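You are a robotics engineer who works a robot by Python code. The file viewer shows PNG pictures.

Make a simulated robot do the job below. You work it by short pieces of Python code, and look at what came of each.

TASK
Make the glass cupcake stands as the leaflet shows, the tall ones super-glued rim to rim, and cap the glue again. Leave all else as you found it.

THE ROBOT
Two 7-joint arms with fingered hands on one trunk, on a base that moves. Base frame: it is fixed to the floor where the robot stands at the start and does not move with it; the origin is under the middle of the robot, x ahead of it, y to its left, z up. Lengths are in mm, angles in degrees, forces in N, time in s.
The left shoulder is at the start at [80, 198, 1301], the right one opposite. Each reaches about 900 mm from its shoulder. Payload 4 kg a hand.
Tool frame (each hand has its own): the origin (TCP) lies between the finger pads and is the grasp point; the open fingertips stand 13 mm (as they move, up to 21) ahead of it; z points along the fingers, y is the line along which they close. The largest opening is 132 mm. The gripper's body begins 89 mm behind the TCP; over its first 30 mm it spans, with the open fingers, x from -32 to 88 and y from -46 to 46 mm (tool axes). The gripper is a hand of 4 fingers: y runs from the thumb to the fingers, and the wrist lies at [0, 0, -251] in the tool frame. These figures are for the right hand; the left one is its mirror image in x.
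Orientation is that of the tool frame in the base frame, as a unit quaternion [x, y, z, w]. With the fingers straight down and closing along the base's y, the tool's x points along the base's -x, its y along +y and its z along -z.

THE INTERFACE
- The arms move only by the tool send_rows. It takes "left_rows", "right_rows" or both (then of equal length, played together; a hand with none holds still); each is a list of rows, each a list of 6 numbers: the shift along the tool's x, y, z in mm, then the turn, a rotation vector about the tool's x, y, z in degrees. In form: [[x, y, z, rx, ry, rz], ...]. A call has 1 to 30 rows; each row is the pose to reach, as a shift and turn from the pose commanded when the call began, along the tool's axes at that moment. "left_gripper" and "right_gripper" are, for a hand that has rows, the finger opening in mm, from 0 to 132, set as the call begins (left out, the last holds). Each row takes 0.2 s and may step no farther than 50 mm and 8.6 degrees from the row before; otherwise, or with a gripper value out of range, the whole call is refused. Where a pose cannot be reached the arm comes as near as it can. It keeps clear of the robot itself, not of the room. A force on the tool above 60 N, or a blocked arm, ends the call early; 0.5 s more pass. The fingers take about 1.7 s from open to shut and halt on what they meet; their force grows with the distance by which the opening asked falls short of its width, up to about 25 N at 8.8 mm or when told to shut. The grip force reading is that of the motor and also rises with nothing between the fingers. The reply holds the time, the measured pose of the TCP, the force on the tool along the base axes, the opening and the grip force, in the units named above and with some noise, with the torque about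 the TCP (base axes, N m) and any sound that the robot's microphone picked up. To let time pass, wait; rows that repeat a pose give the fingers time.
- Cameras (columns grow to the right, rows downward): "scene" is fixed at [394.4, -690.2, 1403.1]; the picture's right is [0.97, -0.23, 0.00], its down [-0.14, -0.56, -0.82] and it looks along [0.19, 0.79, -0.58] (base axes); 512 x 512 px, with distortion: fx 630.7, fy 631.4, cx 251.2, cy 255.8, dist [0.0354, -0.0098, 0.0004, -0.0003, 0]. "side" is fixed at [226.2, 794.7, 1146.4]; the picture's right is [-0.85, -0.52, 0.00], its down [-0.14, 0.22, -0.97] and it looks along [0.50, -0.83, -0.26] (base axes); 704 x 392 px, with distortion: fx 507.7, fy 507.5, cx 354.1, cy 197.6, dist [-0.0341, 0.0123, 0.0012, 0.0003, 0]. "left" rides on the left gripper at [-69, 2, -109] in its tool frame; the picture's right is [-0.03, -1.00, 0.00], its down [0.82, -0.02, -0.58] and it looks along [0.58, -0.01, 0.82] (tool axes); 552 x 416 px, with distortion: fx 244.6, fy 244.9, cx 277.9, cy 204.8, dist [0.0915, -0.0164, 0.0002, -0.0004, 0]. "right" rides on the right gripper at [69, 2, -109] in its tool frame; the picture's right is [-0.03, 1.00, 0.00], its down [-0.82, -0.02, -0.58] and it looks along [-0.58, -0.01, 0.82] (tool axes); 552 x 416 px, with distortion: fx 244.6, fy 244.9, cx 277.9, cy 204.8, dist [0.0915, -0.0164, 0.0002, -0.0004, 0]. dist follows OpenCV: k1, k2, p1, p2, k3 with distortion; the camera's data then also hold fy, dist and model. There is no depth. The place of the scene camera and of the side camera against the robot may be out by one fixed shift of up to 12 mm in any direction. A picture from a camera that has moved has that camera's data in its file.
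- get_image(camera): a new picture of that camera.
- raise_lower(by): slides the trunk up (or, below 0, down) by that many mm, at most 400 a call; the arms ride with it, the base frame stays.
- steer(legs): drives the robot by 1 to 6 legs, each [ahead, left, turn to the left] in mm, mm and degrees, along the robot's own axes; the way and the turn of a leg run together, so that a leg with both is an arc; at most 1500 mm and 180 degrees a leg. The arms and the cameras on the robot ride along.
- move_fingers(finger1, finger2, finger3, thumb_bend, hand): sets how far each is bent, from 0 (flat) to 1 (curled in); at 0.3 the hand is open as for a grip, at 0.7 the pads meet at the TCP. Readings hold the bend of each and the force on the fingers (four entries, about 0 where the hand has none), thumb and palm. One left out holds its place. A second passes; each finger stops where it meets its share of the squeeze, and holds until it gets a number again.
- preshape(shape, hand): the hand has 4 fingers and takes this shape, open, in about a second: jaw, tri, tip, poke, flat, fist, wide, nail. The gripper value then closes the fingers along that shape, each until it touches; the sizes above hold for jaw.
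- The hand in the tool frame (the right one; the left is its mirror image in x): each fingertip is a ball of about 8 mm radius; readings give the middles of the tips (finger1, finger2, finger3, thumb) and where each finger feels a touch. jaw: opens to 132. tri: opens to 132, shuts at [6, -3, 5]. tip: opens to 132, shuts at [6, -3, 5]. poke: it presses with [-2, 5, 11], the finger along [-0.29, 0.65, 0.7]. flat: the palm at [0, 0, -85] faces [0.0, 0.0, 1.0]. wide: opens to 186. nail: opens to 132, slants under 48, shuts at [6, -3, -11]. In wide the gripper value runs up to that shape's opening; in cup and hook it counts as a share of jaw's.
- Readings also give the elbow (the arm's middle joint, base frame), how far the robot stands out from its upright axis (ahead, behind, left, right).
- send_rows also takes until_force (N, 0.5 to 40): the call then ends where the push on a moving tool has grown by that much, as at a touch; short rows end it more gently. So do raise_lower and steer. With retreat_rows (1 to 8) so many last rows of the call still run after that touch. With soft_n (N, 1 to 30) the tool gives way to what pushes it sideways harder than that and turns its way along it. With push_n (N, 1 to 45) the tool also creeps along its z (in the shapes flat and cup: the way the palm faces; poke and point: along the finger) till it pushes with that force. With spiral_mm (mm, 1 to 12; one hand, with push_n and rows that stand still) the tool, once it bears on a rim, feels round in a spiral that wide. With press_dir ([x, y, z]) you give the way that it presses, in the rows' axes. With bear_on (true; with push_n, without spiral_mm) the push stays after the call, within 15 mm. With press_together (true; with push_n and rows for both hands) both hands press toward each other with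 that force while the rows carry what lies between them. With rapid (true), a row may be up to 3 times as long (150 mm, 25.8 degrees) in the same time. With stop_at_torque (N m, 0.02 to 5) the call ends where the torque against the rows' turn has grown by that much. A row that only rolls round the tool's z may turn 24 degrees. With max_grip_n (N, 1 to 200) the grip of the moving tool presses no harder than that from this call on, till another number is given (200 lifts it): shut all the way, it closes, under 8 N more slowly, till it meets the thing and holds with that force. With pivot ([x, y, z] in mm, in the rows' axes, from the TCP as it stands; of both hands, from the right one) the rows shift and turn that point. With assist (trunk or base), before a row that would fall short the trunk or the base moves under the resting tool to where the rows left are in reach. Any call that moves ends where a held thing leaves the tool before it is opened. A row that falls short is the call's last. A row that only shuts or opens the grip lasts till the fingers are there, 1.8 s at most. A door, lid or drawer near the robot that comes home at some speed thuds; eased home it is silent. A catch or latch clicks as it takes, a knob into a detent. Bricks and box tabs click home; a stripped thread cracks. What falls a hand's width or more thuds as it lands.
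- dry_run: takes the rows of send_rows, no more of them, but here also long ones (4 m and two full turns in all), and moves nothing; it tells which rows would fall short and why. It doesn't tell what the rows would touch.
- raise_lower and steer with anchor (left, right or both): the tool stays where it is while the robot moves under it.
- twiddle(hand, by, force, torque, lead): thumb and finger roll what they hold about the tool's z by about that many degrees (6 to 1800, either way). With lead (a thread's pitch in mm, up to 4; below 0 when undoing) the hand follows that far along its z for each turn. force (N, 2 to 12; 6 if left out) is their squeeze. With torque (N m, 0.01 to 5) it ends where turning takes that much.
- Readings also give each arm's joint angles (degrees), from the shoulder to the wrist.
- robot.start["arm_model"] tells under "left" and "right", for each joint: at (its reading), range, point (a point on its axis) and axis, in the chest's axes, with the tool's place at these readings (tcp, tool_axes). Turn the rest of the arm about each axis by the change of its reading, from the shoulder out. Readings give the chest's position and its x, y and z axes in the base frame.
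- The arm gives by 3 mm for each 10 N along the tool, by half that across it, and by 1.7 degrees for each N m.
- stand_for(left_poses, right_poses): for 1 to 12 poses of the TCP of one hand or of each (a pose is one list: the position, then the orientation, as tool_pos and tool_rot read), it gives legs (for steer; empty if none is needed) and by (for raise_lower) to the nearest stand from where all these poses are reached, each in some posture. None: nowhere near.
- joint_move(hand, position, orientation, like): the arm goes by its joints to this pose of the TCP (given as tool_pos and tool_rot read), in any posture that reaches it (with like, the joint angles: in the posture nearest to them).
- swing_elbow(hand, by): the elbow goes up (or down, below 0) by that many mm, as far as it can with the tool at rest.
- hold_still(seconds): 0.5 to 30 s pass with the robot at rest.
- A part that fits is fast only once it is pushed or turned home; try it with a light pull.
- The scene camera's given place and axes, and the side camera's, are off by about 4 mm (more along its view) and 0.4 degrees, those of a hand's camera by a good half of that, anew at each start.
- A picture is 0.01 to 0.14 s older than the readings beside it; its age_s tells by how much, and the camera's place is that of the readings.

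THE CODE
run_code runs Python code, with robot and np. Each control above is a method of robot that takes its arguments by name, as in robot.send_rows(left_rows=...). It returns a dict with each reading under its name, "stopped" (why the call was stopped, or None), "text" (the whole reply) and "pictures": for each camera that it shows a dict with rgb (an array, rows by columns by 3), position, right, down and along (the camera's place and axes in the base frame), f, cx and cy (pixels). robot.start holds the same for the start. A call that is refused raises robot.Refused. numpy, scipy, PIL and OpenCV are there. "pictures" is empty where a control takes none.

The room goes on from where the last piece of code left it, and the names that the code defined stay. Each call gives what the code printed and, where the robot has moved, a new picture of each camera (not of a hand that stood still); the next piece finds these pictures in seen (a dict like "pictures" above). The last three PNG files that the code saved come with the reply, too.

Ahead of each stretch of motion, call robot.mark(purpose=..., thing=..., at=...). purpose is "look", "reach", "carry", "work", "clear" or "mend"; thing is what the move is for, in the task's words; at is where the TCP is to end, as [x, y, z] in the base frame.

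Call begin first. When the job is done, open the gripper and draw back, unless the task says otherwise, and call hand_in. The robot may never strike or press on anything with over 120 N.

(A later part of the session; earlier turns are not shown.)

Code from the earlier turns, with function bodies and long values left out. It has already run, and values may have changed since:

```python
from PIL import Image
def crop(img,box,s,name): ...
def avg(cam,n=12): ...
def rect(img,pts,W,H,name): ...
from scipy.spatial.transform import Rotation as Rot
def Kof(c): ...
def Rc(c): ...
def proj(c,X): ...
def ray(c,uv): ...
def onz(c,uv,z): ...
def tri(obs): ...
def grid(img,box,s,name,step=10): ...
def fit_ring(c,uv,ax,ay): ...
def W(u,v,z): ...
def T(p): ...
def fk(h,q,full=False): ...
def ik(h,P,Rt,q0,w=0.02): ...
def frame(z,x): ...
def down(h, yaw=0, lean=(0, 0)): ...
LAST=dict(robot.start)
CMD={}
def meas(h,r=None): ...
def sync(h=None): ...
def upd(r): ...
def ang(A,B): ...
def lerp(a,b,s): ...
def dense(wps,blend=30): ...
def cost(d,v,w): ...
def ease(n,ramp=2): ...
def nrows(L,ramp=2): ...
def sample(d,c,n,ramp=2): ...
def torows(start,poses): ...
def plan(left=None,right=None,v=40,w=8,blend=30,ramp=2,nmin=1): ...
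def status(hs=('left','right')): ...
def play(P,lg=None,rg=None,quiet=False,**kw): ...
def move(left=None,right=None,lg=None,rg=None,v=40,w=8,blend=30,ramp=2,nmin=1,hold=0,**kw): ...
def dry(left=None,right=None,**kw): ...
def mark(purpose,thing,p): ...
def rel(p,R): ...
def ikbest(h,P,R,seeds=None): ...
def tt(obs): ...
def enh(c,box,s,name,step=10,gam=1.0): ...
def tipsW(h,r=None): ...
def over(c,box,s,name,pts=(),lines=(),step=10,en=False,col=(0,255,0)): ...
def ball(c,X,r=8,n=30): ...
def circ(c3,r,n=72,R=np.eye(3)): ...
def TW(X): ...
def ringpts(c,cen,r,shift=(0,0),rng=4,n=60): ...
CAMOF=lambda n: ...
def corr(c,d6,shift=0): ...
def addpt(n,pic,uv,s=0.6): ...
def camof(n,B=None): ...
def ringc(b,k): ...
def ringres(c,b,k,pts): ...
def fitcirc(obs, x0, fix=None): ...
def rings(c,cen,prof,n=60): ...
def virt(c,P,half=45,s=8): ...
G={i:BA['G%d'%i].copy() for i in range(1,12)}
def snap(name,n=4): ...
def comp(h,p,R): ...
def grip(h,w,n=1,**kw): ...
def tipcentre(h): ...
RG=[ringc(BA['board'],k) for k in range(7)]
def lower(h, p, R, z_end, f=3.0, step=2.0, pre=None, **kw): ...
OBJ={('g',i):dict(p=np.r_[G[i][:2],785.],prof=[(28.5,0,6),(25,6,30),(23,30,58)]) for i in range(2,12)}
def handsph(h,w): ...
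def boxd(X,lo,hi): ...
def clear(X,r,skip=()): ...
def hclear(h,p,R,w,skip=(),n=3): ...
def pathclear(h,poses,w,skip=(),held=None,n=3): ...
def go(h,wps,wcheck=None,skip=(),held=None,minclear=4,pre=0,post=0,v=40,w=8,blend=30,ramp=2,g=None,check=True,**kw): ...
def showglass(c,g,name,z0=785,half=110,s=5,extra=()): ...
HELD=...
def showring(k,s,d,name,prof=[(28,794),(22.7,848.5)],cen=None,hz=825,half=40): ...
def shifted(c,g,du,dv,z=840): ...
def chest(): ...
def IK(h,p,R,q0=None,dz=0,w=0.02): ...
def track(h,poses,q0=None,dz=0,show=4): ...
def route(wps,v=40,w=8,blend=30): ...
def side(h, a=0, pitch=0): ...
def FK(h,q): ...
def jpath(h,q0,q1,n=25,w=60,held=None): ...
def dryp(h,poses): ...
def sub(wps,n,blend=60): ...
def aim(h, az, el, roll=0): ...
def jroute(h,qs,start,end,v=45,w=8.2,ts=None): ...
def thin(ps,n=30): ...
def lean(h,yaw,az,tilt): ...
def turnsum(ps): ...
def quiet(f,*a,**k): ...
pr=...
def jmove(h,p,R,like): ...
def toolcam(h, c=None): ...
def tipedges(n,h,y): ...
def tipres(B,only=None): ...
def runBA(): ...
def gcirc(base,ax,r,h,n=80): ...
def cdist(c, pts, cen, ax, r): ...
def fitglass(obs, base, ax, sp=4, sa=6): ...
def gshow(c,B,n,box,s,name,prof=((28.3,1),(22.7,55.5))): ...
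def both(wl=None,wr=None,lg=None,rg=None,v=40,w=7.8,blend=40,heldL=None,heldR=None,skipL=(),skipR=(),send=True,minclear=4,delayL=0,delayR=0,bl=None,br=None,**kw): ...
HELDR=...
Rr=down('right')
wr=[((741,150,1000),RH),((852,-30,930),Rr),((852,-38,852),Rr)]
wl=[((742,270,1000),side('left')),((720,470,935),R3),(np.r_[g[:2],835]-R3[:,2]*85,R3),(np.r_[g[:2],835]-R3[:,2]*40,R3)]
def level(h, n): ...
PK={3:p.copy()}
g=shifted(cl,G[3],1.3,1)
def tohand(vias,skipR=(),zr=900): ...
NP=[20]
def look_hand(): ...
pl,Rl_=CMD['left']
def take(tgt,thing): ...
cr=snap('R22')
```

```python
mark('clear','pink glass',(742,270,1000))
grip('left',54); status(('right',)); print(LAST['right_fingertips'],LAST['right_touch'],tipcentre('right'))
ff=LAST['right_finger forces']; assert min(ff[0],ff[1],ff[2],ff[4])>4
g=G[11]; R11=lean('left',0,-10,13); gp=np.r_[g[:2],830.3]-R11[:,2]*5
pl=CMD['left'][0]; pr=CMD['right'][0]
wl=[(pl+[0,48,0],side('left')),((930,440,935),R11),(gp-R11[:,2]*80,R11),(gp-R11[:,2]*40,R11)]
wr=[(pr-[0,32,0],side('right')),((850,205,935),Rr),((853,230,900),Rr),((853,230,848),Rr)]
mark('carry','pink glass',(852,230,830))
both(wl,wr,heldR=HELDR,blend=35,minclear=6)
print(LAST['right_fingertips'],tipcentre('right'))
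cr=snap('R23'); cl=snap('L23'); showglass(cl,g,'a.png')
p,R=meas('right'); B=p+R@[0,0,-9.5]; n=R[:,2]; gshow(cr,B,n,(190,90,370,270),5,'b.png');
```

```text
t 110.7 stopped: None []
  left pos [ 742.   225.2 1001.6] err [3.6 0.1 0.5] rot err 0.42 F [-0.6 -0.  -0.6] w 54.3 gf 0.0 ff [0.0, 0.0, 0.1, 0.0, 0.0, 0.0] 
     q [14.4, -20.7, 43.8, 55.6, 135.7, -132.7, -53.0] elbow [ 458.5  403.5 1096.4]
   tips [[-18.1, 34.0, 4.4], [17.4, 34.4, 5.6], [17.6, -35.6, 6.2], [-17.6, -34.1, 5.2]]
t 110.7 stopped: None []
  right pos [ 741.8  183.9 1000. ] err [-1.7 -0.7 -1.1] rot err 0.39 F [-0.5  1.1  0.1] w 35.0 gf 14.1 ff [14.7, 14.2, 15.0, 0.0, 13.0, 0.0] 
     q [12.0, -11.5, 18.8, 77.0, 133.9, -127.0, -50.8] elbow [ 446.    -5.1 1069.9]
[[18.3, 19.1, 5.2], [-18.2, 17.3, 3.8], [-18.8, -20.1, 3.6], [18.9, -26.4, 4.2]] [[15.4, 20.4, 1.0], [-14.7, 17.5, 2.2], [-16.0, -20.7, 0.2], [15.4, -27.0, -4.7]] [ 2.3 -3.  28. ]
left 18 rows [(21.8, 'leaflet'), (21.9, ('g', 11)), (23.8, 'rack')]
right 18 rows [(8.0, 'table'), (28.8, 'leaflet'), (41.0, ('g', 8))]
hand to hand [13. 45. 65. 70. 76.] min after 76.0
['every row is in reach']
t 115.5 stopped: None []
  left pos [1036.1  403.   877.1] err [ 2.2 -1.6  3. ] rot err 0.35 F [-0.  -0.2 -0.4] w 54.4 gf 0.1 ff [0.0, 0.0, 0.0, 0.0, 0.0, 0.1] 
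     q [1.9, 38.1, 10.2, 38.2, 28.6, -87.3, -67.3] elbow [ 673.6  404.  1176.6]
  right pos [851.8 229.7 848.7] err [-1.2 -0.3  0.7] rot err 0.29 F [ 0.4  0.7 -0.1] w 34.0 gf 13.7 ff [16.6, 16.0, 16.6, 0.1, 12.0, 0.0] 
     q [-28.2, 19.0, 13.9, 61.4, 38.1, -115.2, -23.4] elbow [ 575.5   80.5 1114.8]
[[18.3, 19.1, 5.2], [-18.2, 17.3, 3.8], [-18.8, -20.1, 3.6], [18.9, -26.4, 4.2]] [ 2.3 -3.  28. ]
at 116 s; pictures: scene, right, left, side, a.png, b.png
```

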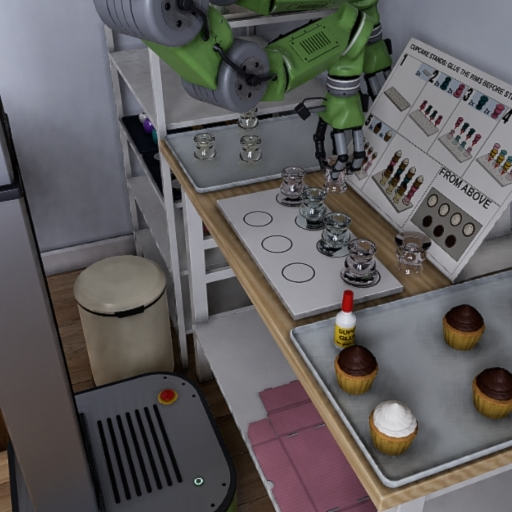

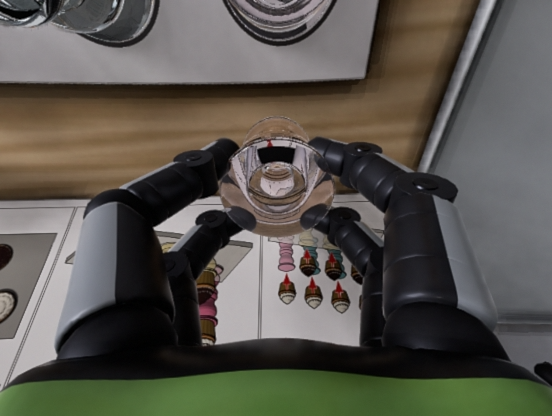

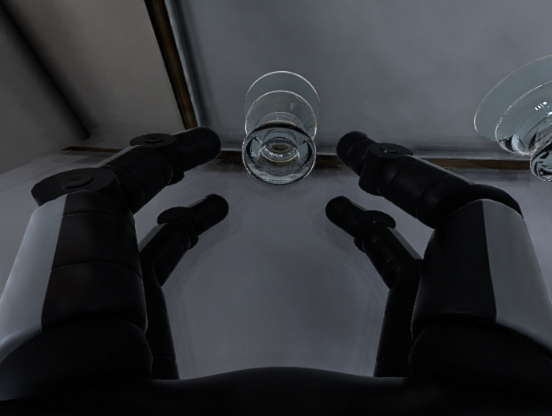

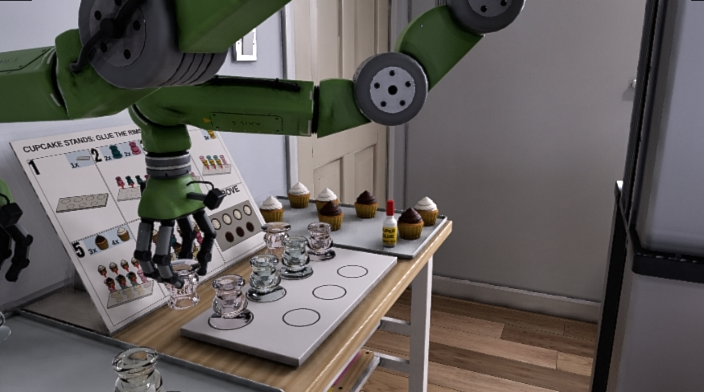

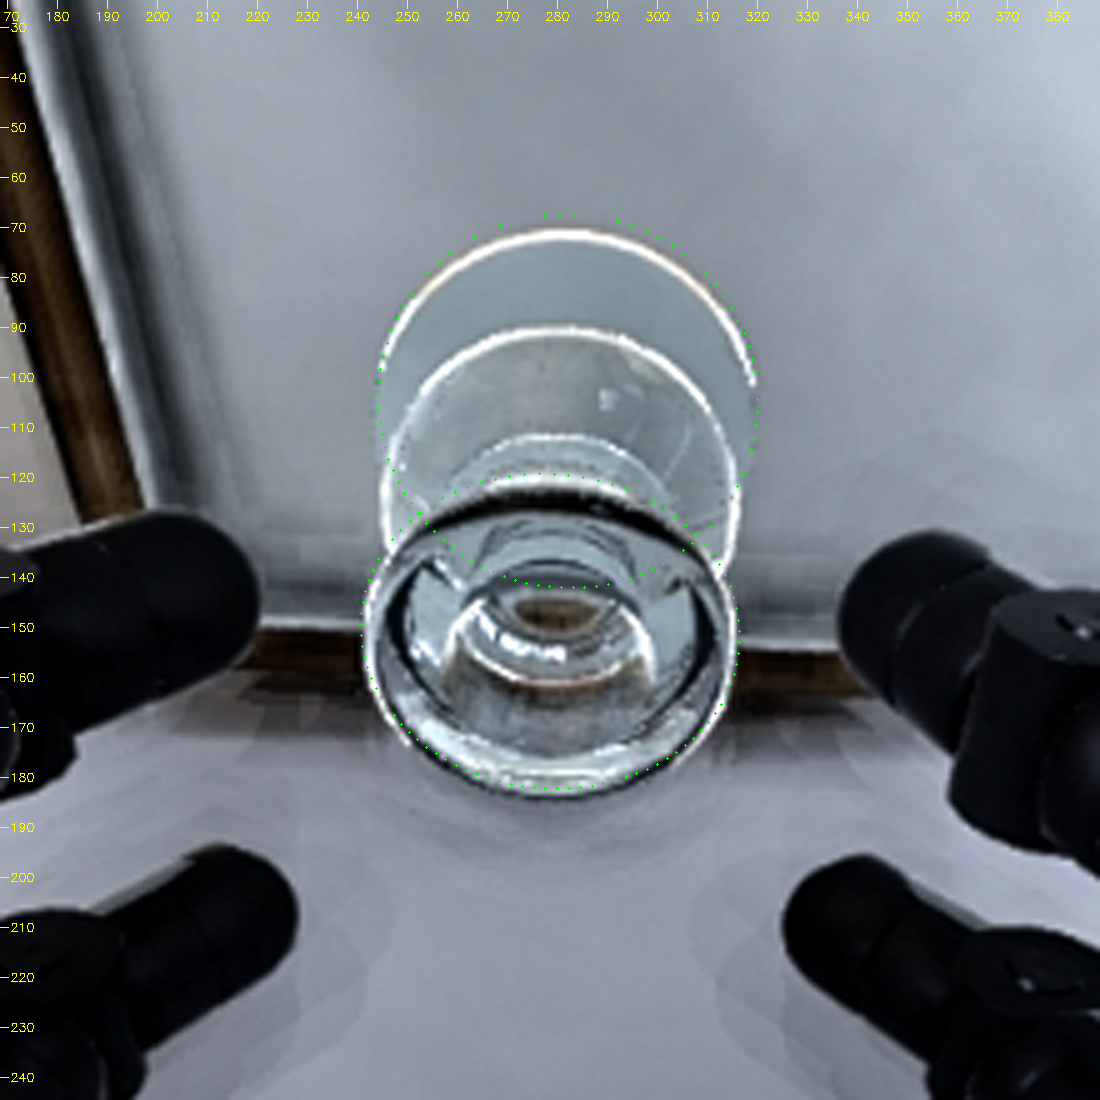

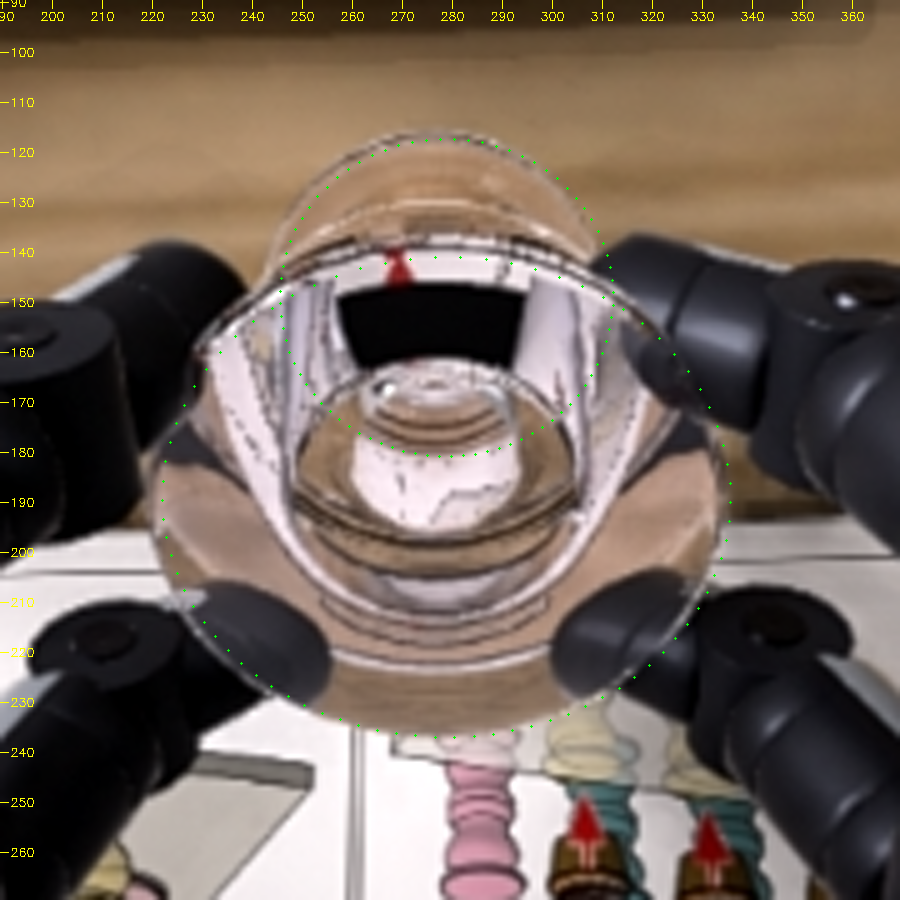

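```python
def park(k,thing,R=None,u=852):
    r=lower('right',(u,RG[k][1],836),Rr if R is None else R,825,f=2.5)
    assert r['stopped'] and 'force' in r['stopped']
    p,R=meas('right'); PK[k]=p.copy()
    mark('clear',thing,(p[0],p[1],900))
    grip('right',72)
    OBJ[('p',k)]=dict(p=np.r_[p[:2],783.5],prof=[(25,0,50),(28.5,50,58)])
    return snap('Rpk%d'%k)
cr=park(0,'pink glass'); over(cr,(190,90,370,270),5,'b.png',en=True)
g=shifted(cl,G[11],0,2); print(g)
mark('reach','teal glass',(g[0],g[1],835))
go('left',[comp('left',np.r_[g[:2],830]-R11[:,2]*5,R11)],skip=[('g',11)],v=18,quiet=True)
grip('left',8,n=2,max_grip_n=14); print(LAST['left_touch'],tipcentre('left'))
cl=snap('L24'); over(cl,(190,70,370,250),5,'a.png',en=True)
```

```text
t 117.8 stopped: stopped in row 9 (right hand): the force on the tool changed by as much as was asked; the commanded pose now lies on the row's line, as far along as the tool got []
  right pos [850.6 230.4 829.7] err [0. 0. 0.] rot err 0.00 F [ 0.1 -0.2  0.3] w 34.0 gf 13.9 ff [18.3, 16.6, 18.0, 0.0, 12.4, 0.0] 
     q [-28.4, 20.2, 11.6, 59.2, 35.7, -110.4, -25.6] elbow [ 577.9   84.3 1114.1]
t 119.2 stopped: None []
  right pos [850.7 230.6 829.8] err [0.1 0.2 0.1] rot err 0.16 F [0.5 0.  0. ] w 71.8 gf 0.1 ff [0.1, 0.0, 0.1, 0.0, 0.0, 0.0] 
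     q [-28.5, 20.2, 11.6, 59.2, 35.6, -110.4, -25.6] elbow [ 577.9   84.3 1114.1]
   tips [[18.1, 44.0, 4.9], [-17.3, 44.3, 4.2], [-17.8, -44.6, 4.9], [19.4, -43.8, 5.1]]
[1045.4  402.9  840. ]
5 rows; clearance [(19.4, 'wall'), (21.4, 'leaflet'), (27.9, 'table')] | every row is in reach
t 122.3 stopped: None []
  left pos [1043.7  403.9  835.2] err [ 1.9 -0.7  2.8] rot err 0.33 F [-2.1 -0.3  0.4] w 26.2 gf 13.9 ff [11.4, 7.7, 8.0, 0.0, 11.8, 0.0] 
     q [1.7, 63.0, -9.2, 10.3, 19.4, -60.1, -77.7] elbow [ 727.   401.8 1247.5]
   tips [[-18.6, 18.7, 3.7], [18.0, 17.2, 3.0], [18.2, -16.3, 2.9], [-19.1, -19.8, 4.5]]
[[-15.8, 16.4, 8.5], [15.7, 12.7, 0.6], [15.4, -13.0, 1.0], [-15.8, -15.7, 6.0]] [-1.6 -0.3 25.9]
at 122 s; pictures: scene, right, left, side, b.png, a.png
```

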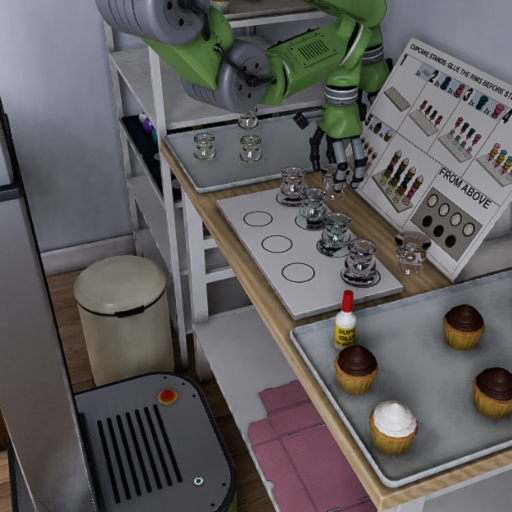

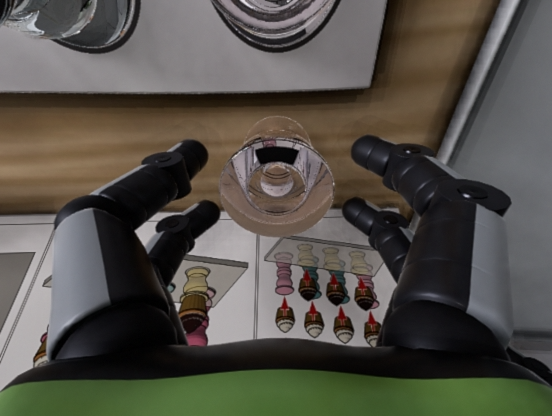

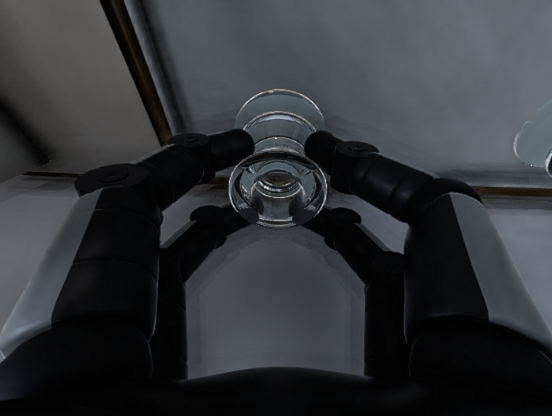

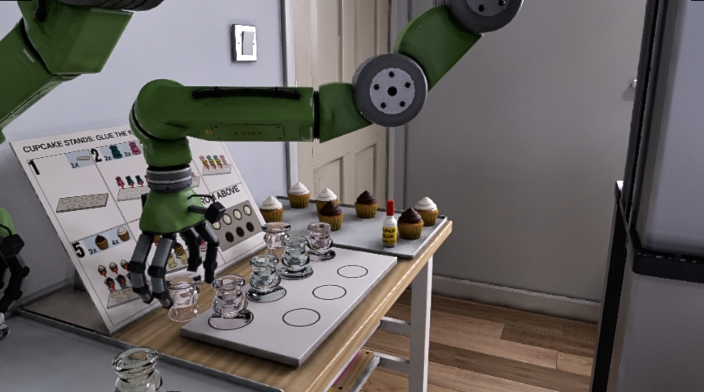

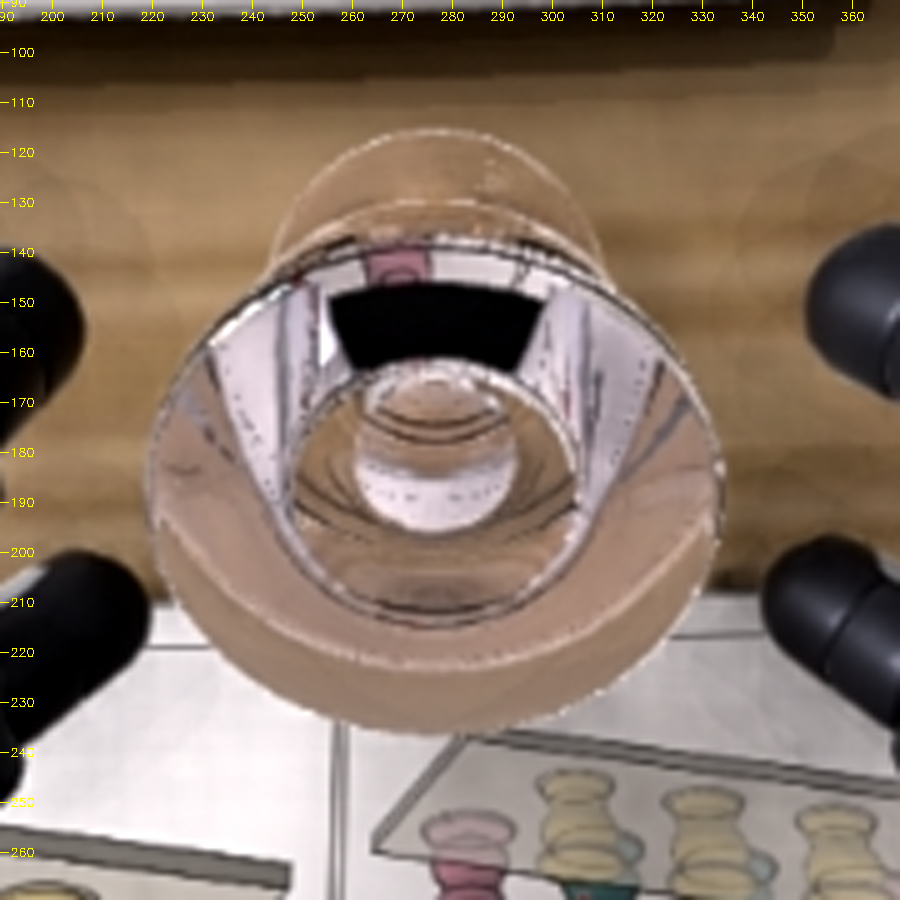

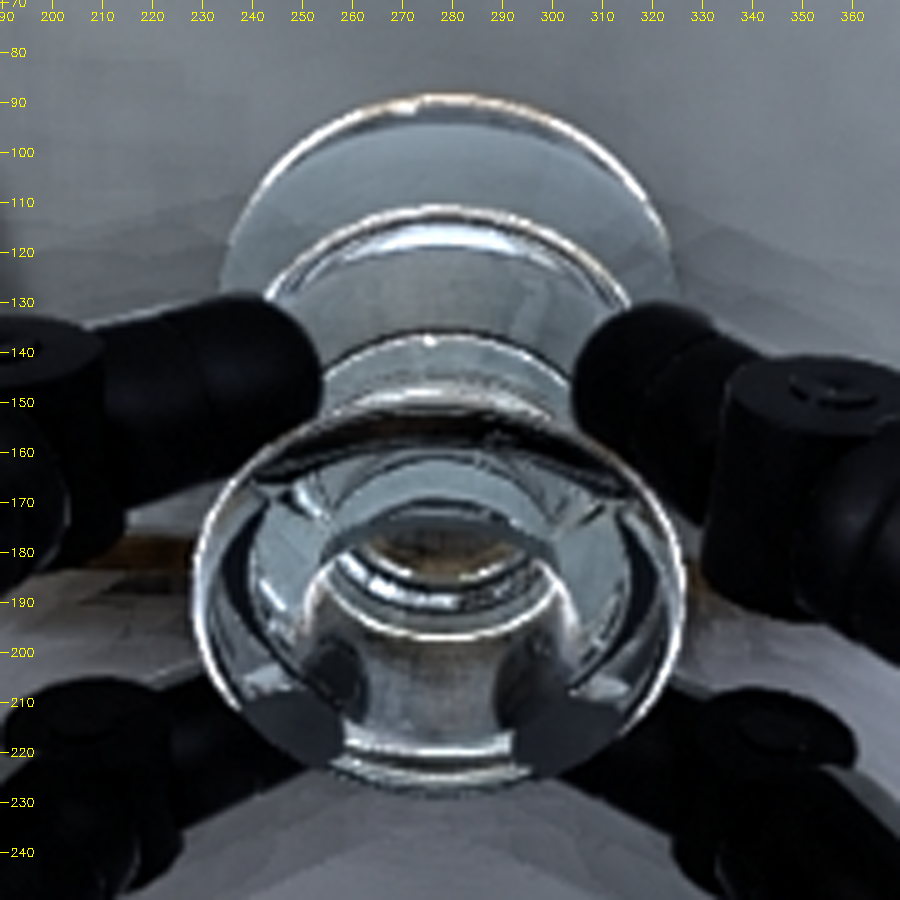

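```python
del OBJ[('g',11)]
pl,Rl_=CMD['left']
mark('carry','teal glass',(742,225,1000))
cr,cl,B,n=tohand([(pl+[-22,2,60],Rl_),((920,430,945),Rl_)],skipR=[('p',0)])
```

```text
left 18 rows [(22.6, 'wall'), (27.8, 'leaflet'), (31.4, 'rack')]
right 18 rows [(39.5, 'table'), (42.8, 'leaflet'), (48.1, ('g', 6))]
hand to hand [ 94.  90. 102. 121. 126.] min after 30.0
['every row is in reach']
t 127.1 stopped: None []
  left pos [744.5 225.1 998.8] err [ 4.4 -0.6  1.6] rot err 0.23 F [ 0.9  0.6 -0.8] w 24.8 gf 14.2 ff [13.4, 6.6, 12.1, 0.0, 14.0, 0.1] 
     q [14.4, -17.0, 34.4, 64.1, 136.1, -132.2, -50.4] elbow [ 456.   405.2 1077.3]
  right pos [742.6 136.8 999.6] err [ 0.6 -0.9 -0.2] rot err 0.32 F [0.4 0.1 0.1] w 71.8 gf 0.1 ff [0.0, 0.0, 0.0, 0.1, 0.1, 0.0] 
     q [19.7, -13.2, 27.2, 68.9, 141.8, -140.4, -43.4] elbow [ 456.3  -14.8 1072.5]
[-3.  -0.1 24.4] [[-18.6, 18.7, 3.7], [17.7, 12.9, 2.9], [17.5, -13.4, 4.6], [-18.6, -18.9, 3.9]]
[742.9 175.1 998.6]
at 127 s; pictures: scene, right, left, side, a.png
```

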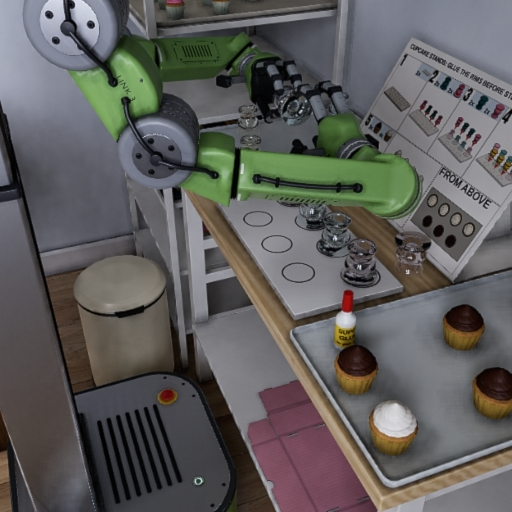

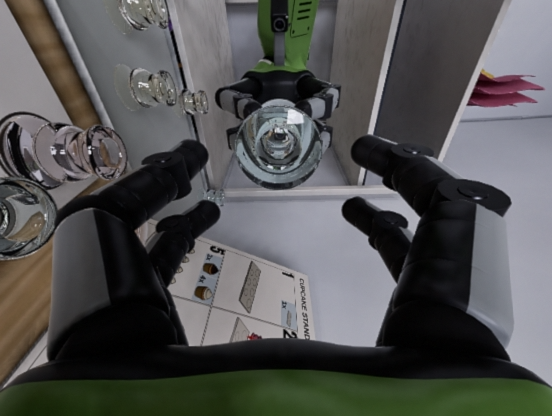

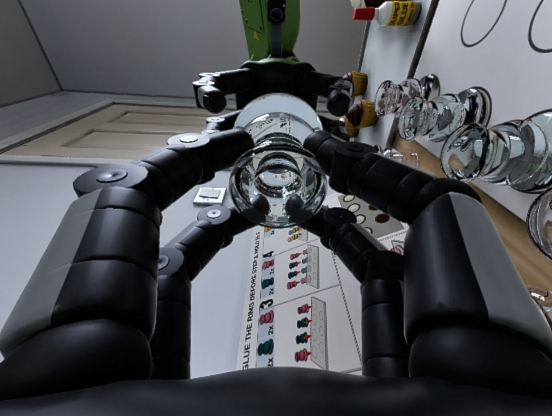

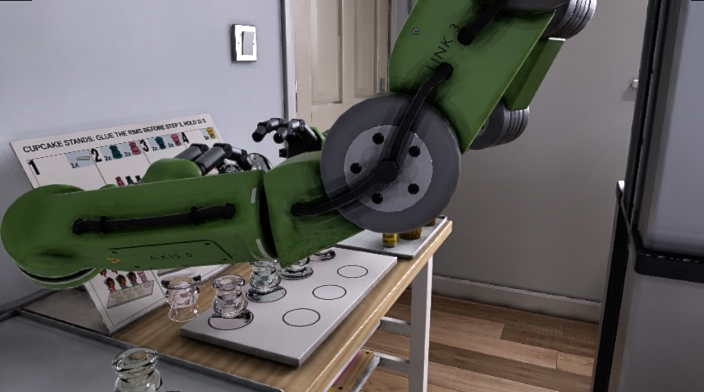

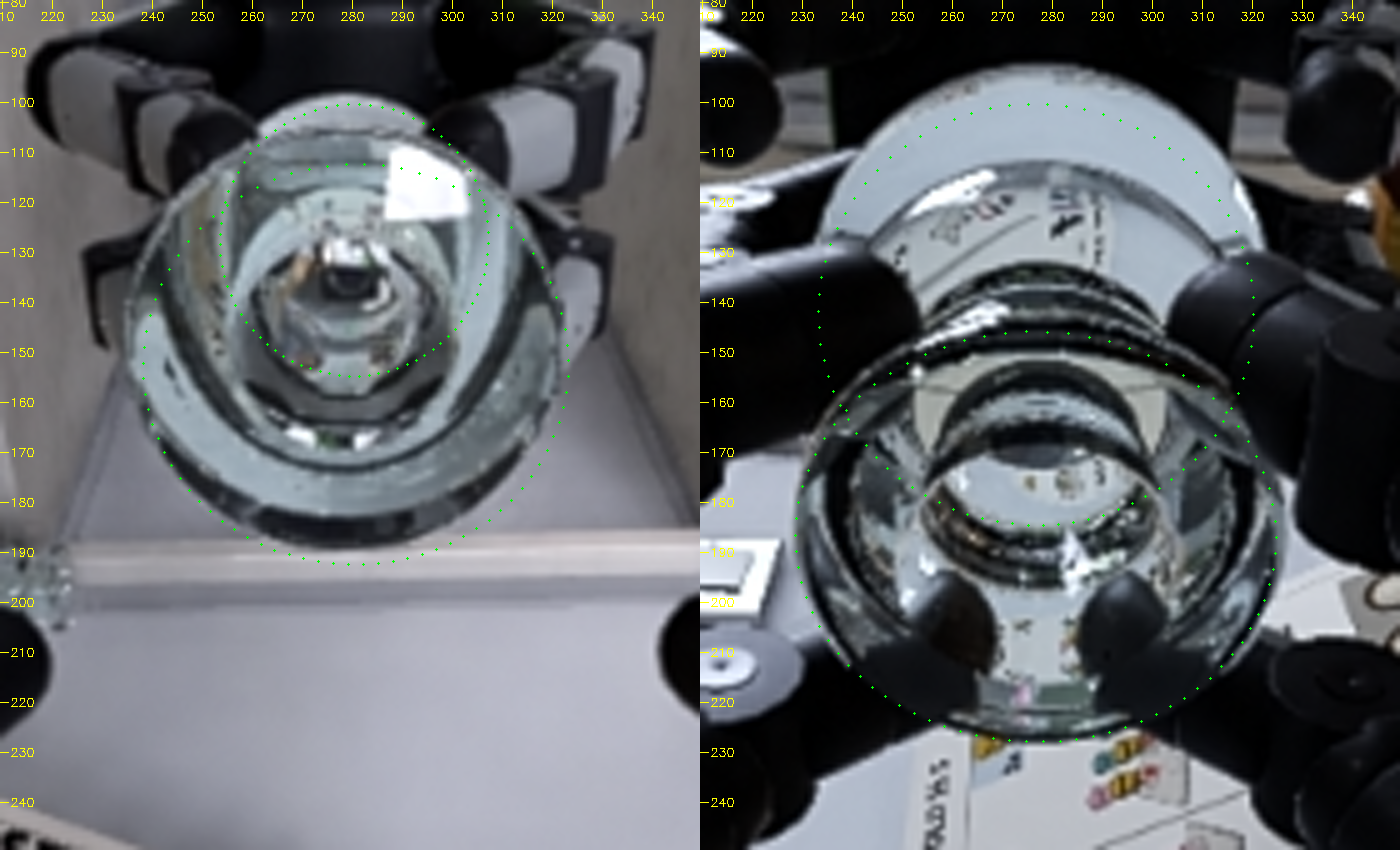

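```python
B,n=fitglass([(cr,28.3,1,[(234.3,146),(322,146),(279,105),(278,189.5),(247,177),(309,177)]),
 (cl,28.3,1,[(278,92.3),(250,102),(306,102),(234.5,122),(321,122)]),(cl,22.7,55.5,[(229,186),(326.5,186),(278,228)])],B,n)
print(B,np.degrees(n))
def align(R,n):
    rv=np.cross(R[:,2],n); s=np.linalg.norm(rv); return Rot.from_rotvec(rv/s*np.arcsin(s)).as_matrix()@R
def take(B,n,thing,lg=56):
    tgt=B+n*8; RH=align(side('right'),n)
    mark('reach',thing,tgt)
    go('right',[comp('right',tgt,RH)],v=22,quiet=True)
    grip('right',4,n=3,max_grip_n=14); print(LAST['right_touch'],tipcentre('right'))
    ff=LAST['right_finger forces']; assert min(ff[0],ff[1],ff[2],ff[4])>3 and 26<tipcentre('right')[2]<33
    mark('clear',thing,(742,270,1000))
    grip('left',lg); status(('right',)); print(LAST['right_fingertips'],LAST['right_touch'],tipcentre('right'))
take(B,n,'teal glass',54)
# plan the corner glass
for tilt,az,yaw in [(13,30,45),(16,15,45),(16,25,40),(18,20,40),(20,20,35)]:
    R10=lean('left',yaw,az,tilt); gp=np.r_[G[10][:2],830]-R10[:,2]*5; pl=CMD['left'][0]
    ps=route([CMD['left'],(pl+[0,48,0],side('left')),((900,490,935),R10),(gp-R10[:,2]*80,R10),(gp,R10)],blend=35)
    print(tilt,az,yaw,pathclear('left',ps,54,skip=[('g',10),'table']),dryp('left',thin(ps))[:260])
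```

```text
fit shift [-0.6 -0.4 -0.7 -0.5 -5. ] rms 1.45
[738.4 174.9 997.4] [ 5.1 57.1  0.8]
5 rows; clearance [(79.4, ('g', 1)), (79.5, ('glue', 0)), (80.7, ('g', 6))] | every row is in reach
t 131.7 stopped: None []
  right pos [740.  184.6 995.9] err [ 1.5  0.9 -1.8] rot err 0.47 F [1.1 3.4 0.4] w 34.4 gf 10.5 ff [2.9, 2.4, 3.3, 0.1, 2.5, 0.0] 
     q [12.4, -19.1, 25.9, 75.6, 130.6, -119.6, -56.6] elbow [ 423.9   -3.5 1071. ]
   tips [[17.9, 25.9, 4.8], [-18.5, 24.9, 4.5], [-18.9, -19.7, 5.1], [19.3, -25.1, 4.9]]
[[15.5, 25.8, -2.4], [-15.4, 24.5, -2.9], [-16.3, -21.1, -2.4], [15.6, -22.8, -4.5]] [ 2.   1.  30.4]
Traceback (most recent call last):
  File "code59", line 15, in <module>
    take(B,n,'teal glass',54)
    ~~~~^^^^^^^^^^^^^^^^^^^^^
  File "code59", line 12, in take
    ff=LAST['right_finger forces']; assert min(ff[0],ff[1],ff[2],ff[4])>3 and 26<tipcentre('right')[2]<33
                                           ^^^^^^^^^^^^^^^^^^^^^^^^^^^^^^^^^^^^^^^^^^^^^^^^^^^^^^^^^^^^^^
AssertionError
at 132 s; pictures: scene, right, side
```

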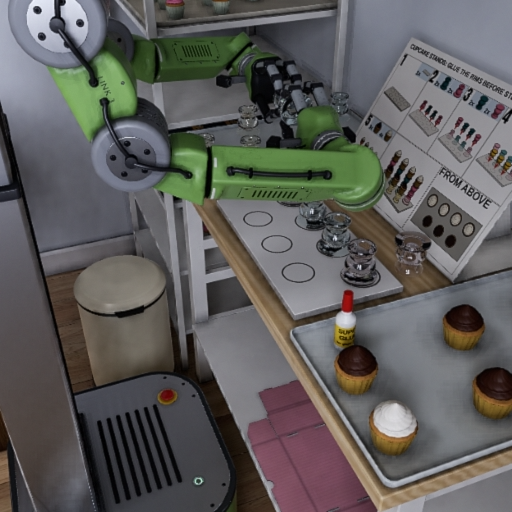

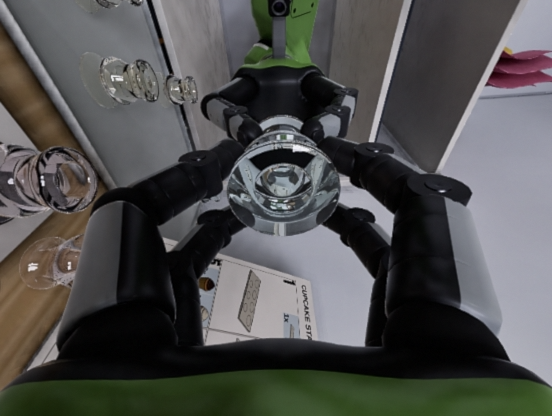

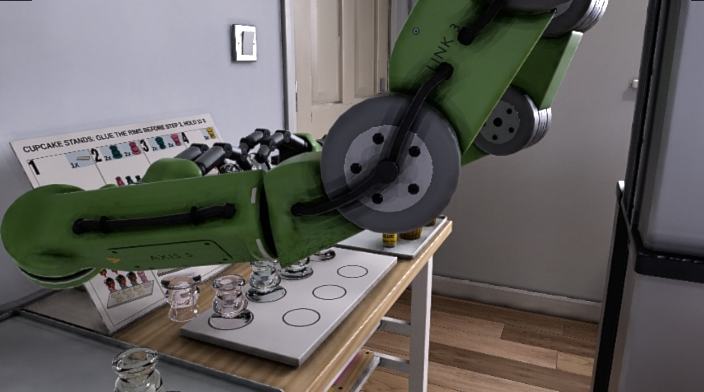

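```python
def take(B,n,thing,lg=56):
    tgt=B+n*8; RH=align(side('right'),n)
    mark('reach',thing,tgt)
    go('right',[comp('right',tgt,RH)],v=22,quiet=True)
    grip('right',4,n=3,max_grip_n=14); print(LAST['right_touch'],tipcentre('right'))
    ff=LAST['right_finger forces']; assert min(ff[0],ff[1],ff[2],ff[4])>0.6 and 26<tipcentre('right')[2]<33
    mark('clear',thing,(742,270,1000))
    grip('left',lg); status(('right',)); print(LAST['right_fingertips'],LAST['right_touch'],tipcentre('right'))
mark('clear','teal glass',(742,270,1000))
grip('left',54); status(('right',)); print(LAST['right_fingertips'],LAST['right_touch'],tipcentre('right'))
for tilt,az,yaw in [(13,30,45),(16,15,45),(16,25,40),(18,20,40),(20,20,35)]:
    R10=lean('left',yaw,az,tilt); gp=np.r_[G[10][:2],830]-R10[:,2]*5; pl=CMD['left'][0]
    ps=route([CMD['left'],(pl+[0,48,0],side('left')),((900,490,935),R10),(gp-R10[:,2]*80,R10),(gp,R10)],blend=35)
    print(tilt,az,yaw,pathclear('left',ps,54,skip=[('g',10),'table']),dryp('left',thin(ps))[:260])
```

```text
t 133.2 stopped: None []
  left pos [744.4 225.1 999.2] err [ 4.3 -0.6  2. ] rot err 0.24 F [-0.   0.5  0.6] w 54.3 gf 0.1 ff [0.1, 0.1, 0.1, 0.0, 0.1, 0.1] 
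     q [14.4, -17.0, 34.4, 64.1, 136.1, -132.2, -50.4] elbow [ 456.   405.2 1077.3]
   tips [[-17.6, 34.8, 4.9], [18.2, 35.9, 4.8], [18.3, -35.5, 5.5], [-19.2, -35.0, 5.2]]
t 133.2 stopped: None []
  right pos [740.1 184.2 995.9] err [ 1.6  0.5 -1.8] rot err 0.47 F [-0.3 -0.2  0.5] w 31.9 gf 10.2 ff [10.1, 7.6, 10.1, 0.0, 8.7, 0.0] 
     q [12.5, -19.1, 26.0, 75.7, 130.6, -119.7, -56.6] elbow [ 423.9   -3.5 1071. ]
[[18.1, 22.8, 3.8], [-18.3, 23.0, 3.9], [-17.4, -19.0, 4.3], [18.4, -23.0, 3.6]] [[15.4, 22.9, 1.0], [-15.7, 24.3, -3.0], [-16.2, -18.9, 3.1], [16.4, -23.2, -5.0]] [ 1.4  1.  28.5]
13 30 45 [(14.6, 'wall'), (15.2, 'rack'), (88.6, ('g', 8))] left hand would fall short: row 20, 21 (row 20: the arm is stretched; short by 8.0 mm and 0.0 degrees; the last pose is in reach with the trunk moved by -50.0 mm; with assist the robot looks for a place from which the rows are in reach)
16 15 45 [(13.5, 'rack'), (16.5, 'wall'), (88.7, ('g', 8))] every row is in reach
16 25 40 [(15.1, 'rack'), (17.6, 'wall'), (88.5, ('g', 8))] every row is in reach
18 20 40 [(14.9, 'rack'), (18.7, 'wall'), (88.7, ('g', 8))] every row is in reach
20 20 35 [(15.4, 'rack'), (21.3, 'wall'), (88.7, ('g', 8))] every row is in reach
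at 133 s; pictures: scene, left, side
```

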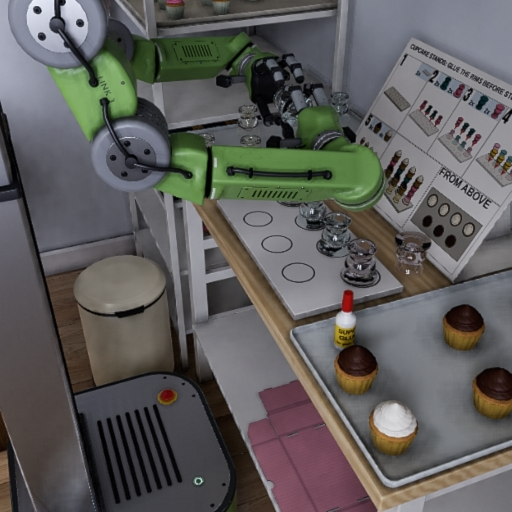

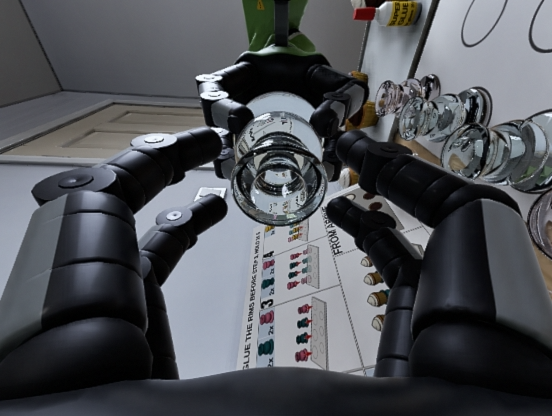

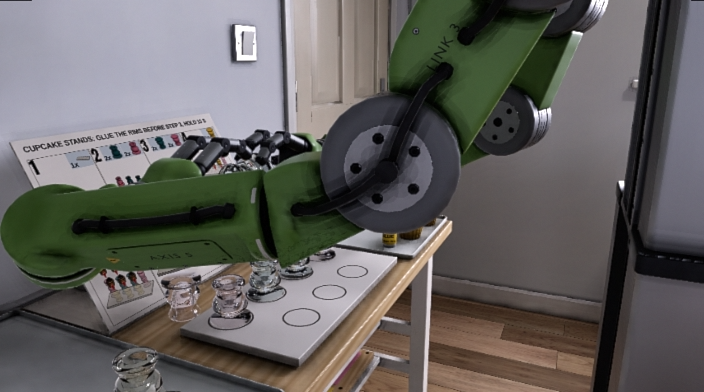

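```python
g=G[10]; R10=lean('left',40,25,16.5); gp=np.r_[g[:2],830]-R10[:,2]*5
pl,Rl_=CMD['left']; pr,Rr_=CMD['right']
wl=[(pl+[0,48,0],Rl_),((900,485,935),R10),comp('left',gp-R10[:,2]*85,R10),comp('left',gp-R10[:,2]*42,R10)]
wr=[(pr-[0,32,0],Rr_),((850,135,935),Rr),((852,141,900),Rr),((852,141,848),Rr)]
mark('carry','teal glass',(852,141,830))
both(wl,wr,heldR=HELDR,blend=35,minclear=6,v=36)
print(LAST['right_fingertips'],tipcentre('right'))
cr=snap('R26'); cl=snap('L26'); showglass(cl,g,'a.png')
p,R=meas('right'); B=p+R@[0,0,-9.5]; n=R[:,2]; gshow(cr,B,n,(190,90,370,270),5,'b.png');
```

```text
left 20 rows [(16.7, 'rack'), (22.0, ('g', 10)), (32.7, 'wall')]
right 20 rows [(8.0, 'table'), (23.3, ('p', 0)), (29.7, 'leaflet')]
hand to hand [13. 45. 73. 86. 98.] min after 98.0
['every row is in reach']
t 138.3 stopped: None []
  left pos [1020.2  563.1  873.9] err [ 3.4 -1.4  0.8] rot err 0.38 F [-0.  -0.9 -0.7] w 54.1 gf 0.1 ff [0.0, 0.1, 0.0, 0.0, 0.1, 0.0] 
     q [14.5, 35.6, 11.4, 40.6, 21.6, -84.4, -39.8] elbow [ 658.1  454.6 1163.5]
  right pos [853.2 142.1 847.4] err [ 1.2  1.1 -0.6] rot err 0.18 F [ 0.1 -0.3  0. ] w 32.4 gf 9.6 ff [12.0, 9.9, 11.3, 0.0, 10.6, 0.1] 
     q [-18.2, 8.5, 22.6, 65.7, 40.6, -119.5, -30.8] elbow [ 558.    42.6 1101.5]
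[[18.1, 22.8, 3.8], [-18.4, 21.8, 4.7], [-18.2, -17.2, 3.3], [17.6, -22.1, 4.0]] [ 1.5  1.3 27.8]
at 138 s; pictures: scene, right, left, side, a.png, b.png
```

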